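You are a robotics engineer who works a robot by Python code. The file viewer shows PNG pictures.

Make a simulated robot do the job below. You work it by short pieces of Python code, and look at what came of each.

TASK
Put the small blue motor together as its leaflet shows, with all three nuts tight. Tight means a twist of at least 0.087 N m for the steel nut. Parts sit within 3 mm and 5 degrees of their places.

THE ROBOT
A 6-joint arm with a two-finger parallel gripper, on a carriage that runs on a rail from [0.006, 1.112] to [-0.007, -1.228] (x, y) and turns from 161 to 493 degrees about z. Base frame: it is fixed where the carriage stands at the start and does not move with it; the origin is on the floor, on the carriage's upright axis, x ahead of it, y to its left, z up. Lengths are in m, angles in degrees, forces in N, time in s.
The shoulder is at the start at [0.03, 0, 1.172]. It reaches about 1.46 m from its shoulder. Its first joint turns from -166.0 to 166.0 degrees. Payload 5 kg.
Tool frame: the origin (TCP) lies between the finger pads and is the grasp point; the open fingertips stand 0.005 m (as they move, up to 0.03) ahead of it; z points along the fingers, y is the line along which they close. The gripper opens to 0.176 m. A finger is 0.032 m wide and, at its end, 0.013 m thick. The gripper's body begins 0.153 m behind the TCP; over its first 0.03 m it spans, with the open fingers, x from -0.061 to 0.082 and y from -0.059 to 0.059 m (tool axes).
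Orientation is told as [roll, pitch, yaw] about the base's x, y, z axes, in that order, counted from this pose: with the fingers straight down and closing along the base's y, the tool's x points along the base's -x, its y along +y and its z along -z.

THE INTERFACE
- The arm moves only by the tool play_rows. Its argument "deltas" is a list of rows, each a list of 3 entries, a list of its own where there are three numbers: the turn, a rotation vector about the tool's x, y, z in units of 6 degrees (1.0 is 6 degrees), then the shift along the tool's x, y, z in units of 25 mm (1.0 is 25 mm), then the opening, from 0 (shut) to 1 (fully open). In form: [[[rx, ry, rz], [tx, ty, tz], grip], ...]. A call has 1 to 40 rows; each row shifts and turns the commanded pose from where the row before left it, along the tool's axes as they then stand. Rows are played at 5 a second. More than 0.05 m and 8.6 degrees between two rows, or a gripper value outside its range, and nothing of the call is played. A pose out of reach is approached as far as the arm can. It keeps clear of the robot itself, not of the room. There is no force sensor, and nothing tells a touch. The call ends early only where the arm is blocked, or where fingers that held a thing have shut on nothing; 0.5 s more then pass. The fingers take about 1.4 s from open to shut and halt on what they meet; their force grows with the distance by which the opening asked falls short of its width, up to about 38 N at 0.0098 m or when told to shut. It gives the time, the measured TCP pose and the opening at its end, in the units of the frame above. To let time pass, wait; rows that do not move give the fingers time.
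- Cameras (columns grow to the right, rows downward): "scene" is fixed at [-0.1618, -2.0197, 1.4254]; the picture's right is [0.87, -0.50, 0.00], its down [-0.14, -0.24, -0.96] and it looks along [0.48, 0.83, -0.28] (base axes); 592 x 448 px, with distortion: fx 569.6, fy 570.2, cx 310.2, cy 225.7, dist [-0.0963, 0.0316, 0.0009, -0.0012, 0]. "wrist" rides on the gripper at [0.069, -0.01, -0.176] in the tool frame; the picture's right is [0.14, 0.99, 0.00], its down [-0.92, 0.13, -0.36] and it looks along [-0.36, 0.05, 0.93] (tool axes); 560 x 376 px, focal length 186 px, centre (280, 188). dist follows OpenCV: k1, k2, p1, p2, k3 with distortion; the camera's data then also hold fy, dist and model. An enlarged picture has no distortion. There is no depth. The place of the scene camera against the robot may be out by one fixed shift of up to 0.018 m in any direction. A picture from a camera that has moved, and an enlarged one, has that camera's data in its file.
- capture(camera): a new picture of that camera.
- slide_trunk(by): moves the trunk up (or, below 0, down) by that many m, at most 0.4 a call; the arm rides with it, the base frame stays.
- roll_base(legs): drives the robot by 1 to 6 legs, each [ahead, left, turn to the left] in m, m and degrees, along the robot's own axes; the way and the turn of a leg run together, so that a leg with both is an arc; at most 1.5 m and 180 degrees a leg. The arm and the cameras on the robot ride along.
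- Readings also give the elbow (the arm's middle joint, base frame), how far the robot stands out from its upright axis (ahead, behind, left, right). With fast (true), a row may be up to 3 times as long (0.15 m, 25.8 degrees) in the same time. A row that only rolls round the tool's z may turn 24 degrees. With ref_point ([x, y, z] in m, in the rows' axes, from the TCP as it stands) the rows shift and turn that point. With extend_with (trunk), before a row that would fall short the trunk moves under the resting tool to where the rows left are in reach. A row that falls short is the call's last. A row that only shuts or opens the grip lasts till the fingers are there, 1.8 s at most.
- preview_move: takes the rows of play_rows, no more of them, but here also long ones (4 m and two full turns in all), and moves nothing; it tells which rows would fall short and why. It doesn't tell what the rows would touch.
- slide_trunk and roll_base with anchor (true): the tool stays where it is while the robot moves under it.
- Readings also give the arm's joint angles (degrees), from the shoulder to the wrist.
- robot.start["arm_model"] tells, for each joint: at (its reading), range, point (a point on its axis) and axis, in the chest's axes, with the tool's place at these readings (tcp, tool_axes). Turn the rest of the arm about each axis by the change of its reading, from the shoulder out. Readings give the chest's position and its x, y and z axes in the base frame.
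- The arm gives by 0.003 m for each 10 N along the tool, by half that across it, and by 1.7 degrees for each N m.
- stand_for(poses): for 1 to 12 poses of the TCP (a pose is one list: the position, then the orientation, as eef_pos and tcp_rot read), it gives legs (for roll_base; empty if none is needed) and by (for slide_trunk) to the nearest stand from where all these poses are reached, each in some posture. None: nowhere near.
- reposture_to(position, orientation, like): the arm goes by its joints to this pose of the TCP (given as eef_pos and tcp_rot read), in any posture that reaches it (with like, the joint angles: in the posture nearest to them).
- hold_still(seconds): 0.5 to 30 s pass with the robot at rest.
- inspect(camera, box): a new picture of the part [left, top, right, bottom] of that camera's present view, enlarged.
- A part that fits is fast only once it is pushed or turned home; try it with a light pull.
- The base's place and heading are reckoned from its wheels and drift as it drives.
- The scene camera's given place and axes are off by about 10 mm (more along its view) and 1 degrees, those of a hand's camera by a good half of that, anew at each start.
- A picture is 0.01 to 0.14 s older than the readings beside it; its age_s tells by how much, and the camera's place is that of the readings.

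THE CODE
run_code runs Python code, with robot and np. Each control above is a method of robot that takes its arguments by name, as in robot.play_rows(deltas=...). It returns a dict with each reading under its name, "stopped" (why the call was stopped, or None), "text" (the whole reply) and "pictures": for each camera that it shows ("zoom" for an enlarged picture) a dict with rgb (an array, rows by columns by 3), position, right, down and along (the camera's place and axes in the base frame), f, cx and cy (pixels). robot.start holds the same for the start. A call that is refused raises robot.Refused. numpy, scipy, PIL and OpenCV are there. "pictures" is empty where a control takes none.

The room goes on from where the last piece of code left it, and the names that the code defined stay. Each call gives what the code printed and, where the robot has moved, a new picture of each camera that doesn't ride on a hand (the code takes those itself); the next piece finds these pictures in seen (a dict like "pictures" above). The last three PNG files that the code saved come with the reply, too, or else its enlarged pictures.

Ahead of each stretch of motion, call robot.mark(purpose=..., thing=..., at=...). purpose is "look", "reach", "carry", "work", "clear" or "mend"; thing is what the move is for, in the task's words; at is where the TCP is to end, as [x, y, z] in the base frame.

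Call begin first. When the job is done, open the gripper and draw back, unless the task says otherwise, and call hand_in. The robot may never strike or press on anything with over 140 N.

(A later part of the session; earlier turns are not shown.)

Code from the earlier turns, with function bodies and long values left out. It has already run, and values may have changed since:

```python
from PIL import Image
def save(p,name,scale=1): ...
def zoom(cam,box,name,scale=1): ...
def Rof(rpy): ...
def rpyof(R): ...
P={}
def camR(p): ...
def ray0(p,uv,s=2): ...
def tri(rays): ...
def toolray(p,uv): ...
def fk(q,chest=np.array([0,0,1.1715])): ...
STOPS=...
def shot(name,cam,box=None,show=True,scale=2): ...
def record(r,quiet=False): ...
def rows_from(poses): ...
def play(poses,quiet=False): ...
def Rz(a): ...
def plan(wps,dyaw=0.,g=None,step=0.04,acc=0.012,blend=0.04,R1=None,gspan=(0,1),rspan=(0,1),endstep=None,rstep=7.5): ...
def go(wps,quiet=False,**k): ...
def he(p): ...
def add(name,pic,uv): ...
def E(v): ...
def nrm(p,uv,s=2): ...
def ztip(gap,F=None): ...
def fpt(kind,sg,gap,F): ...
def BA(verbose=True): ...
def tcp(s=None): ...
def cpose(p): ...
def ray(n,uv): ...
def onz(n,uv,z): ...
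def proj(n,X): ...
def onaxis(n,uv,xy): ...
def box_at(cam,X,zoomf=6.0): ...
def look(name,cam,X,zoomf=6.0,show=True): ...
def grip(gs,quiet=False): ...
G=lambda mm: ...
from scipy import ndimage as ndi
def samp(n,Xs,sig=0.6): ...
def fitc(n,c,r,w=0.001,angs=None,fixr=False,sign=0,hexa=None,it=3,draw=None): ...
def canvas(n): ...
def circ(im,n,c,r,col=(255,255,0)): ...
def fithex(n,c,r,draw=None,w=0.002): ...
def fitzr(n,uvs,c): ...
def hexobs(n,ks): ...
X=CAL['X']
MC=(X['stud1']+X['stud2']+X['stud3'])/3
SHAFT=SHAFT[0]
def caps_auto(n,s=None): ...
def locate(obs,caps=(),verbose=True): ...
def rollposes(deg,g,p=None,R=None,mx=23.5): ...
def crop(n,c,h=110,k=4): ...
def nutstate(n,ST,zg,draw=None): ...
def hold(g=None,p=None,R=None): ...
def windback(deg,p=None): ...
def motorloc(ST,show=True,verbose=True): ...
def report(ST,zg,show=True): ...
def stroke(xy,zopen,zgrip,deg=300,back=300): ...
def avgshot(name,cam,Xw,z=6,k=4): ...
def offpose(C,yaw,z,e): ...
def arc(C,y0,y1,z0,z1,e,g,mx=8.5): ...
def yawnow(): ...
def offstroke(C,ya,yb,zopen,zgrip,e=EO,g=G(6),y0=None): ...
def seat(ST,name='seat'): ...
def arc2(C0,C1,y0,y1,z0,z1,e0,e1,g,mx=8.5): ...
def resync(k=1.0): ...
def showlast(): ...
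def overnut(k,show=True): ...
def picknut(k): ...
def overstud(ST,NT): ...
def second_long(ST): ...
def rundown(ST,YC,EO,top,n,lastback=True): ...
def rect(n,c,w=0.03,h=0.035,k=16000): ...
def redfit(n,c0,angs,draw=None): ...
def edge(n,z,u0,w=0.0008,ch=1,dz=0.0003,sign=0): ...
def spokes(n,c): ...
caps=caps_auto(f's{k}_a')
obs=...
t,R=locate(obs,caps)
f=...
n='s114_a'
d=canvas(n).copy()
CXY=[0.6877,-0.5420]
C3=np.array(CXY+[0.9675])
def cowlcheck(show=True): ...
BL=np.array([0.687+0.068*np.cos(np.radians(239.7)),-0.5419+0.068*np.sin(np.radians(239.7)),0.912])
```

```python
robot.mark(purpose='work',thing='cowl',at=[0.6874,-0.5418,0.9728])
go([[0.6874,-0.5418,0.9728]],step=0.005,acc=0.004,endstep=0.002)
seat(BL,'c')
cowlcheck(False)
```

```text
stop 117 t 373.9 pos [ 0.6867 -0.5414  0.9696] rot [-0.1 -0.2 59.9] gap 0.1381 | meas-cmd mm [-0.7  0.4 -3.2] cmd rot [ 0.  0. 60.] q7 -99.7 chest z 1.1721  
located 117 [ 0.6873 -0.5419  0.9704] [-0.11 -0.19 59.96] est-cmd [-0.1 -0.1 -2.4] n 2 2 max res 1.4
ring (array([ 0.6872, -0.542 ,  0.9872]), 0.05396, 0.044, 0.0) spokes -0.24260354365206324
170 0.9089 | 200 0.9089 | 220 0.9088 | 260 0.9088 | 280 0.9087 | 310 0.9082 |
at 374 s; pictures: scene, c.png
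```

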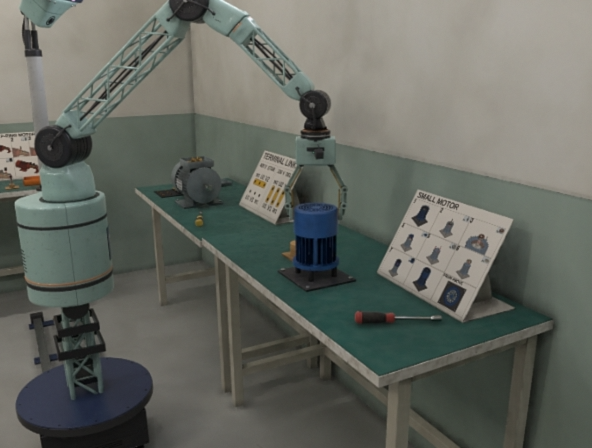

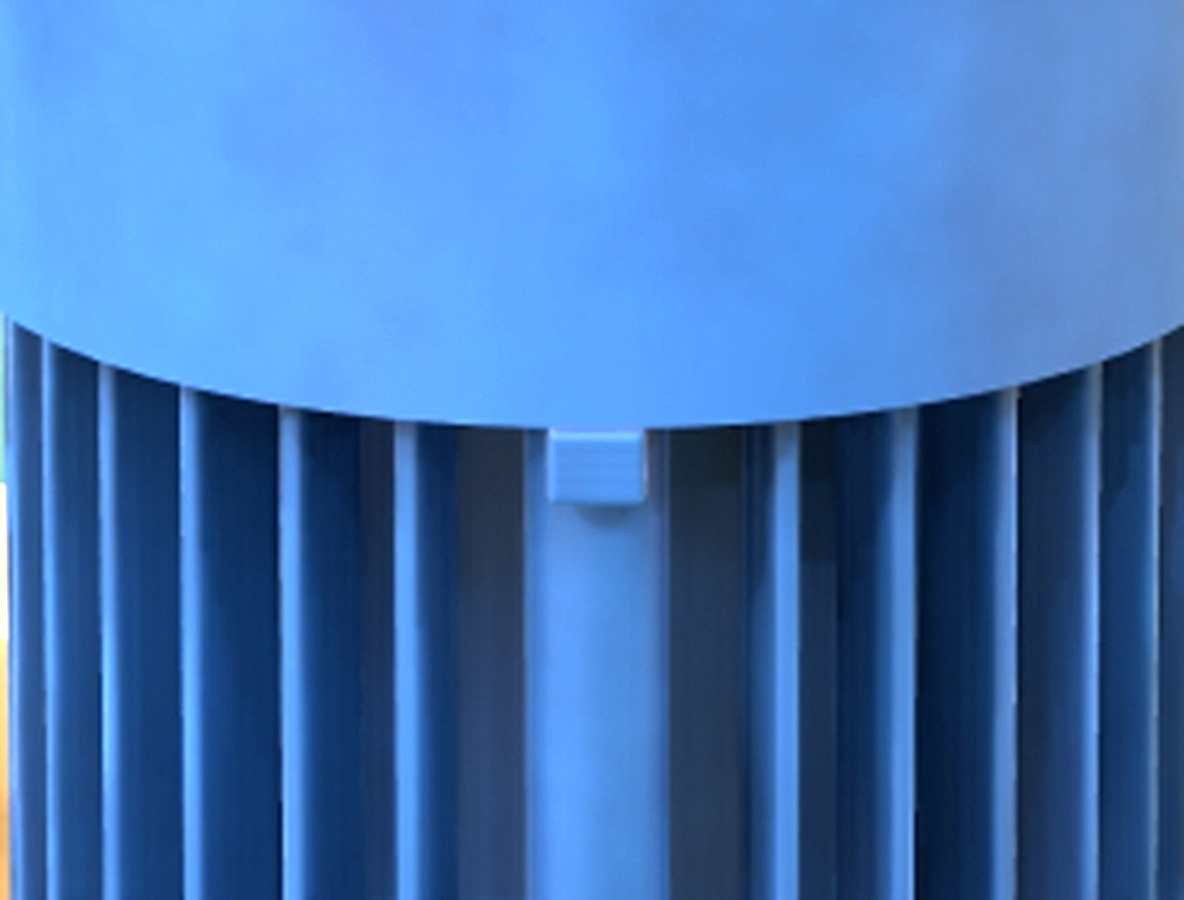

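```python
END=[0.60,-0.47,1.14]
robot.mark(purpose='clear',thing='cowl',at=END)
pr=[0.6873,-0.5418,0.9703]
play(hold(p=pr)+hold(G(160),p=pr))
go([[0.6873,-0.5418,1.08],END],g=1.0,gspan=(0,0.5),blend=0.04,step=0.035,acc=0.009)
shot('e_full','scene'); look('e_mot','scene',[0.687,-0.542,0.88],4); shot('e_w','wrist')
```

```text
stop 118 t 374.8 pos [ 0.6861 -0.5414  0.9709] rot [-0.1 -0.2 59.9] gap 0.1599 | meas-cmd mm [-1.2  0.4  0.6] cmd rot [ 0.  0. 60.] q7 -99.7 chest z 1.1722  
stop 119 t 377.5 pos [ 0.5982 -0.4713  1.1407] rot [ 0.  0. 60.] gap 0.1747 | meas-cmd mm [-1.8 -1.3  0.7] cmd rot [ 0.  0. 60.] q7 -99.6 chest z 1.1722
at 377 s; pictures: scene, e_full.png, e_mot.png, e_w.png
```

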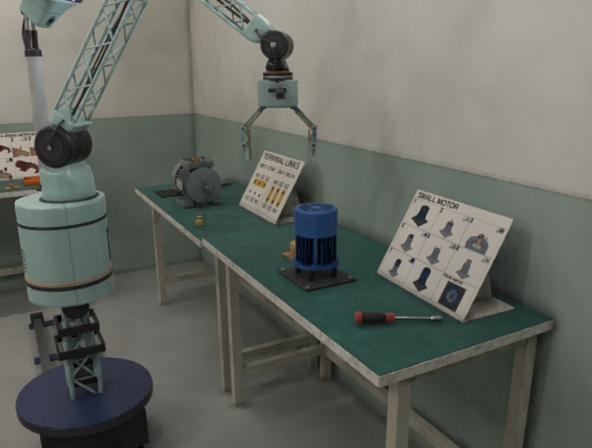

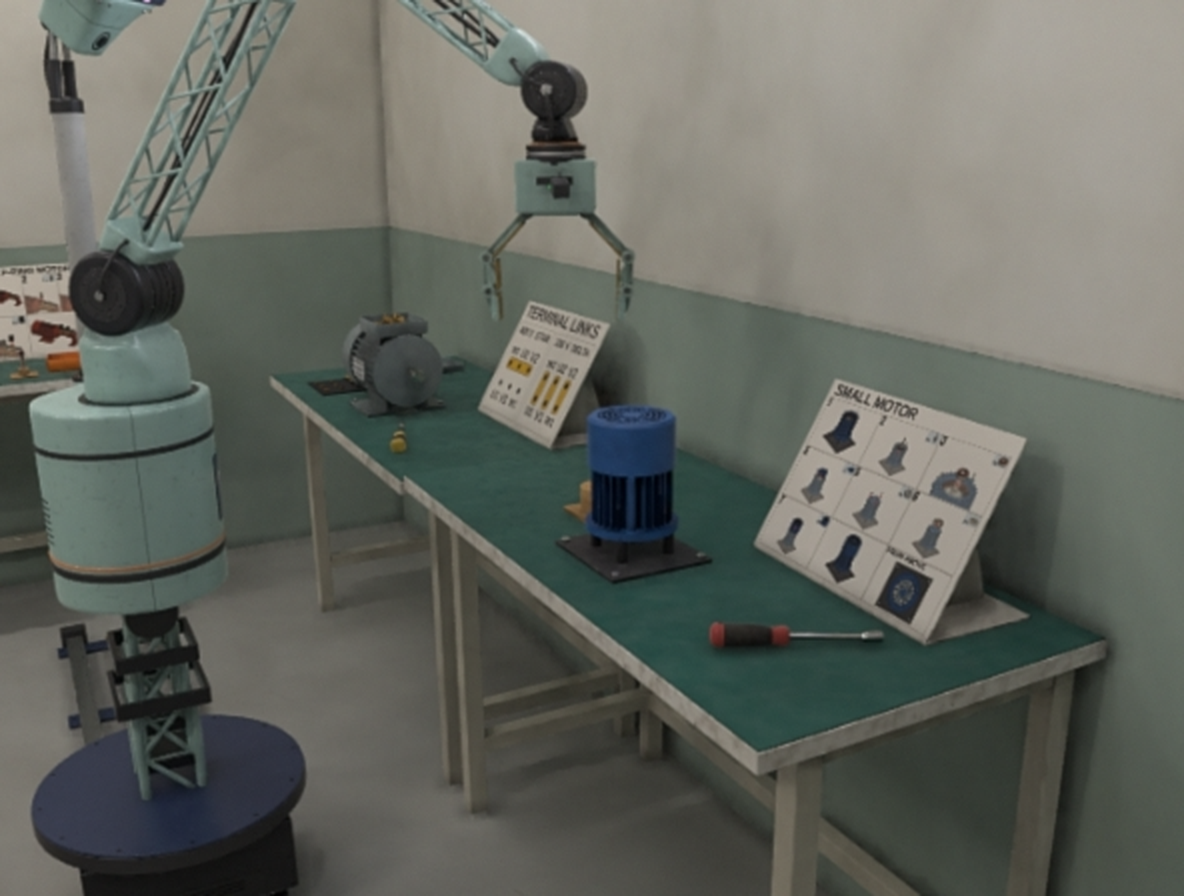

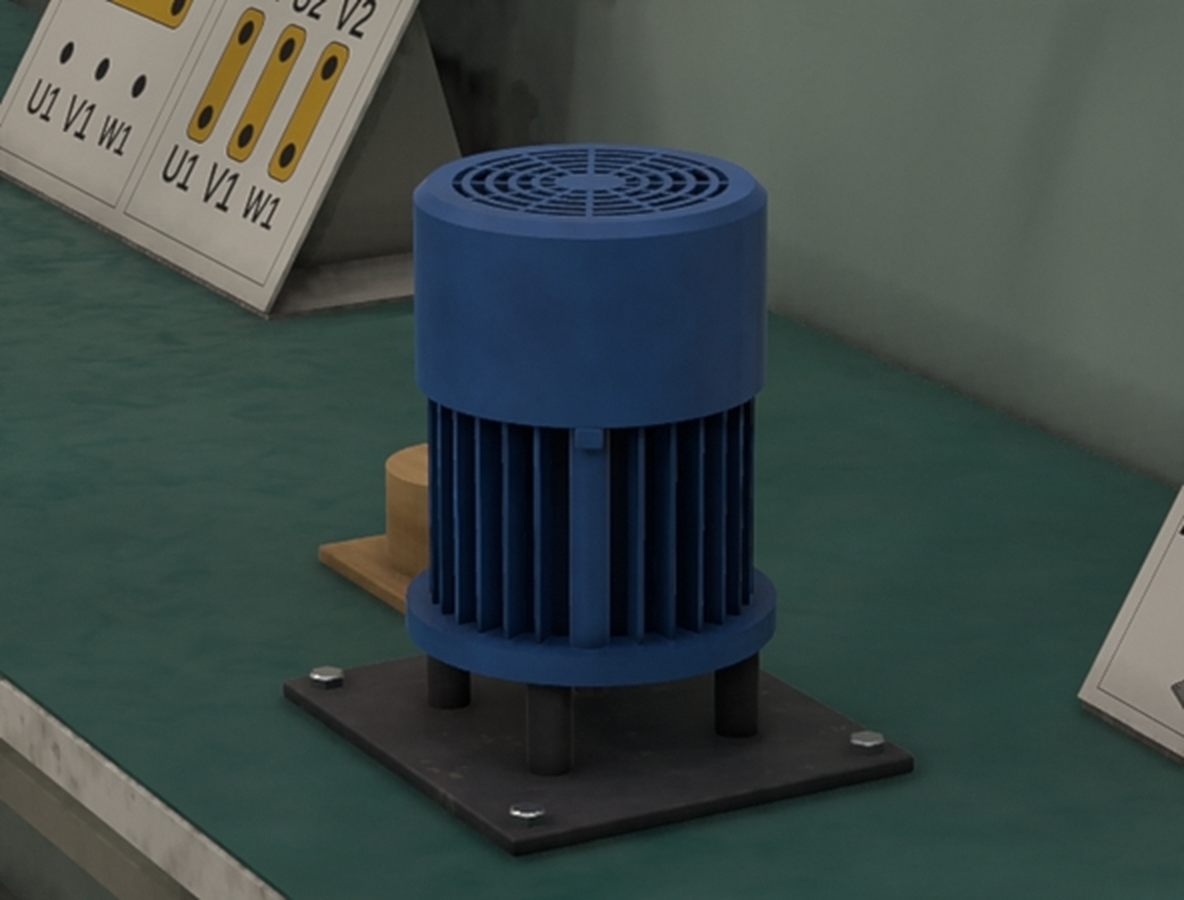

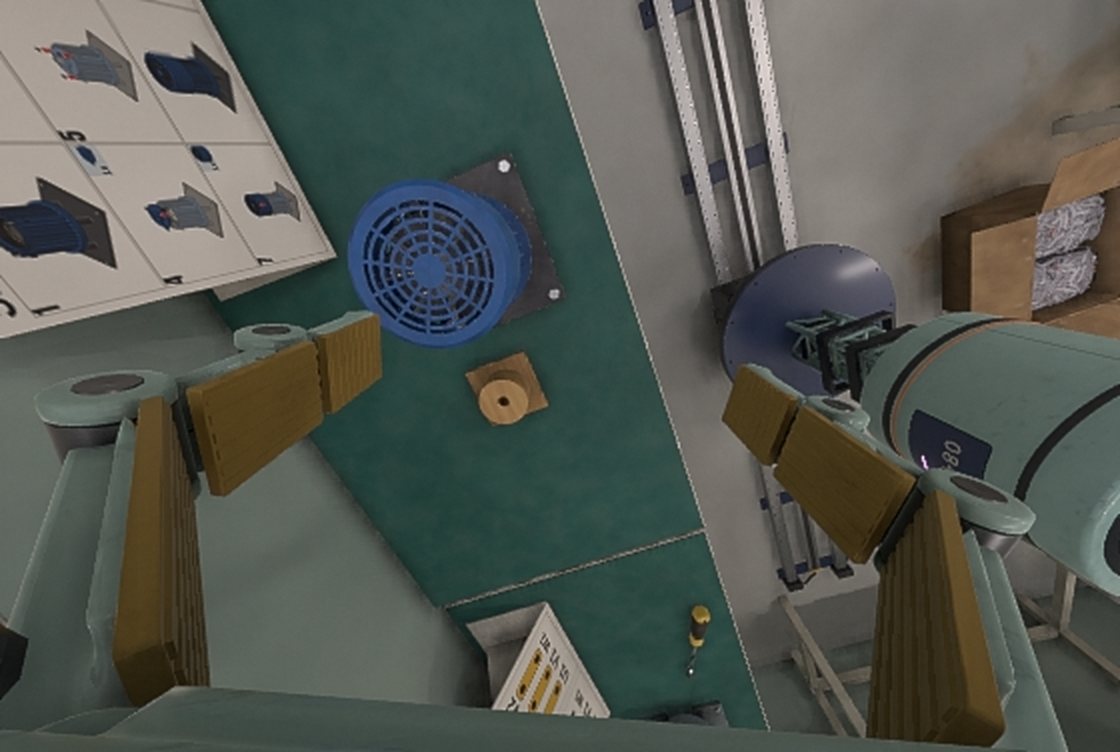

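```python
a=np.asarray(robot.start['pictures']['scene']['rgb']).astype(np.uint8); b=np.asarray(P['e_full']['rgb']).astype(np.uint8)
Image.fromarray(np.vstack([a[130:360],b[130:360]])).resize((1184,920),Image.LANCZOS).save('a.png')
save(P['w1_full'],'b.png',2)
save(P['w0_full'],'c.png',2)
print('wood now',onz('e_w',(503,401),0.8108),'was',X['wood'])
```

```text
wood now [ 0.738  -0.3442  0.8108] was [ 0.7381 -0.342   0.8108]
at 377 s; pictures: a.png, b.png, c.png
```

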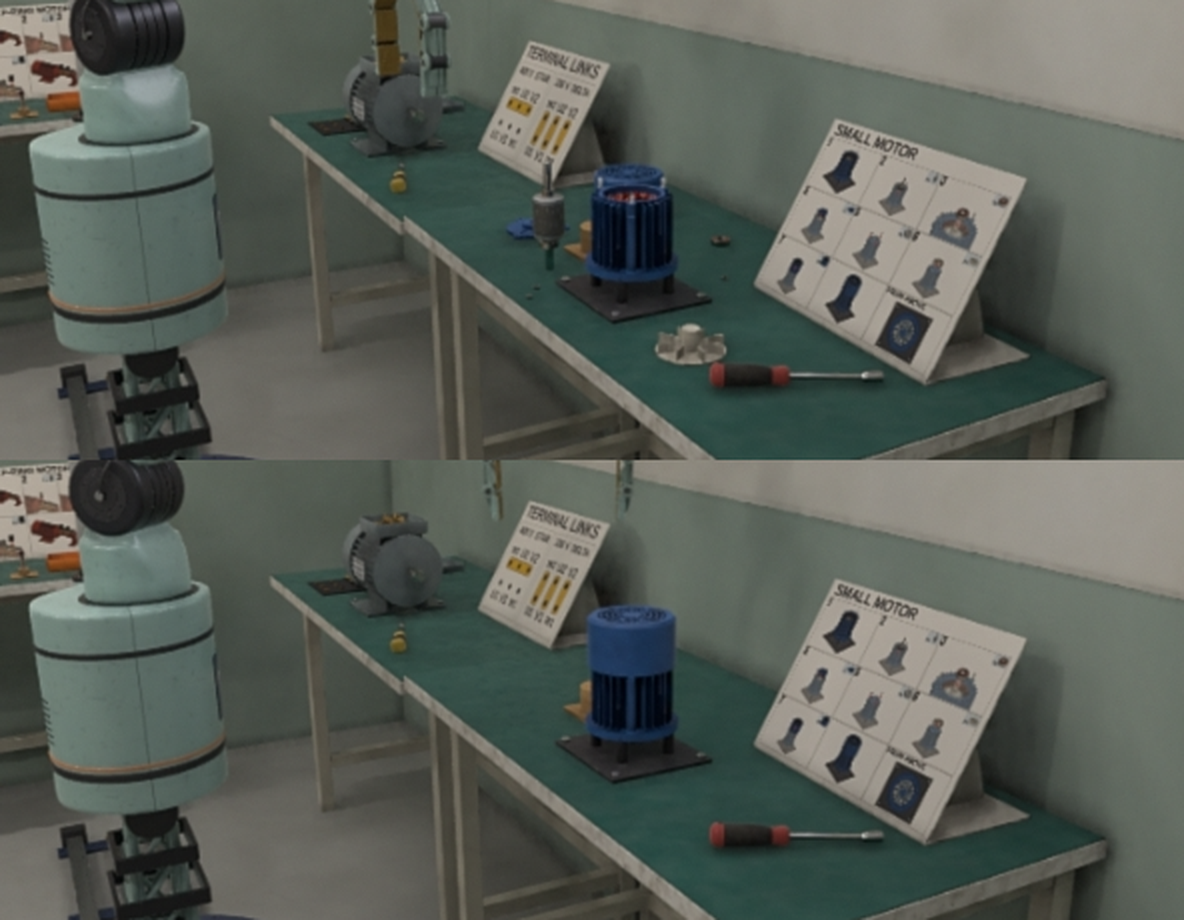

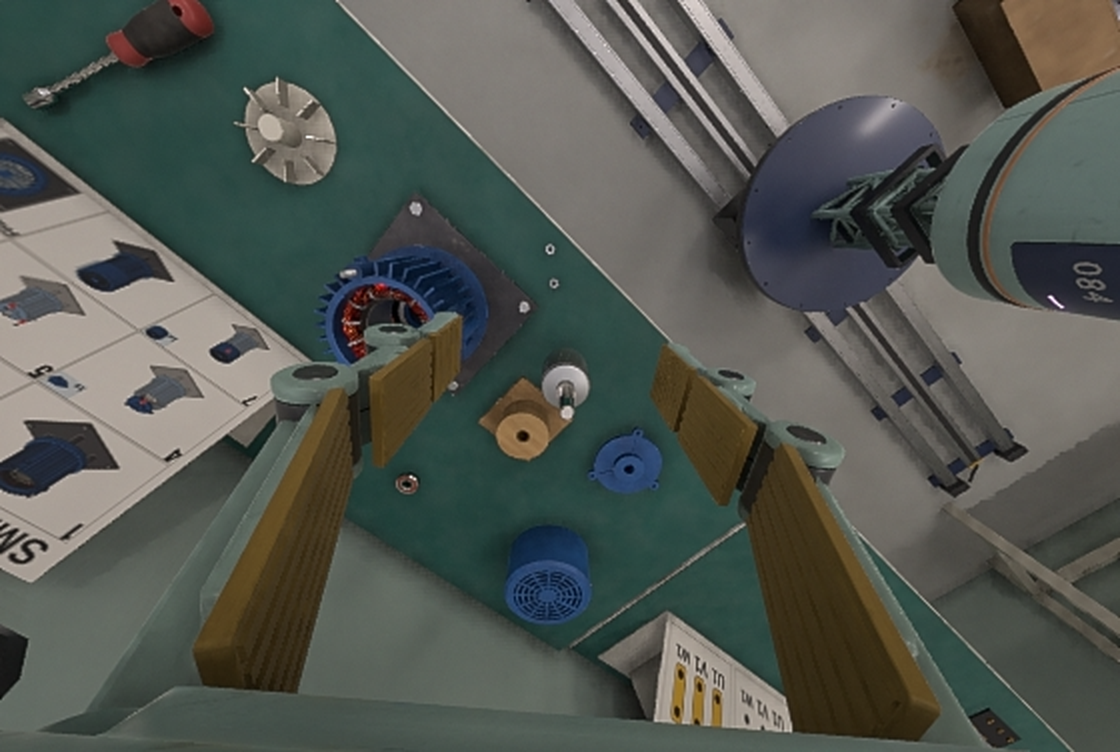

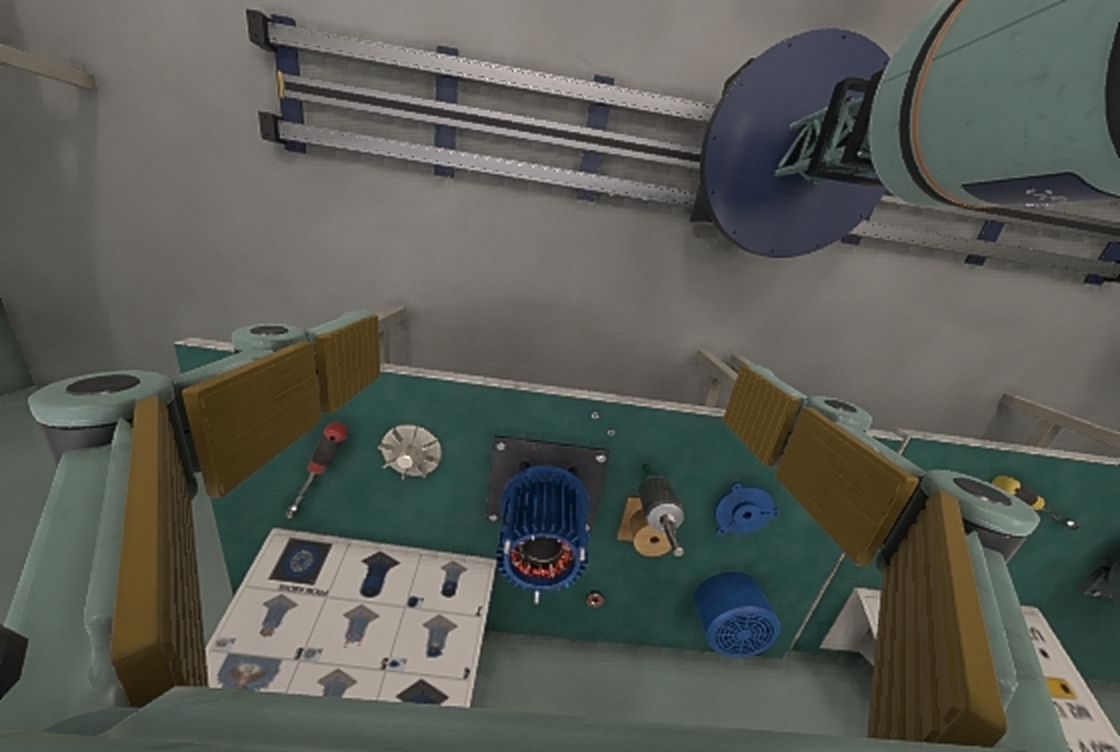

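Request:
hand_in()

```text
Handed in.
```

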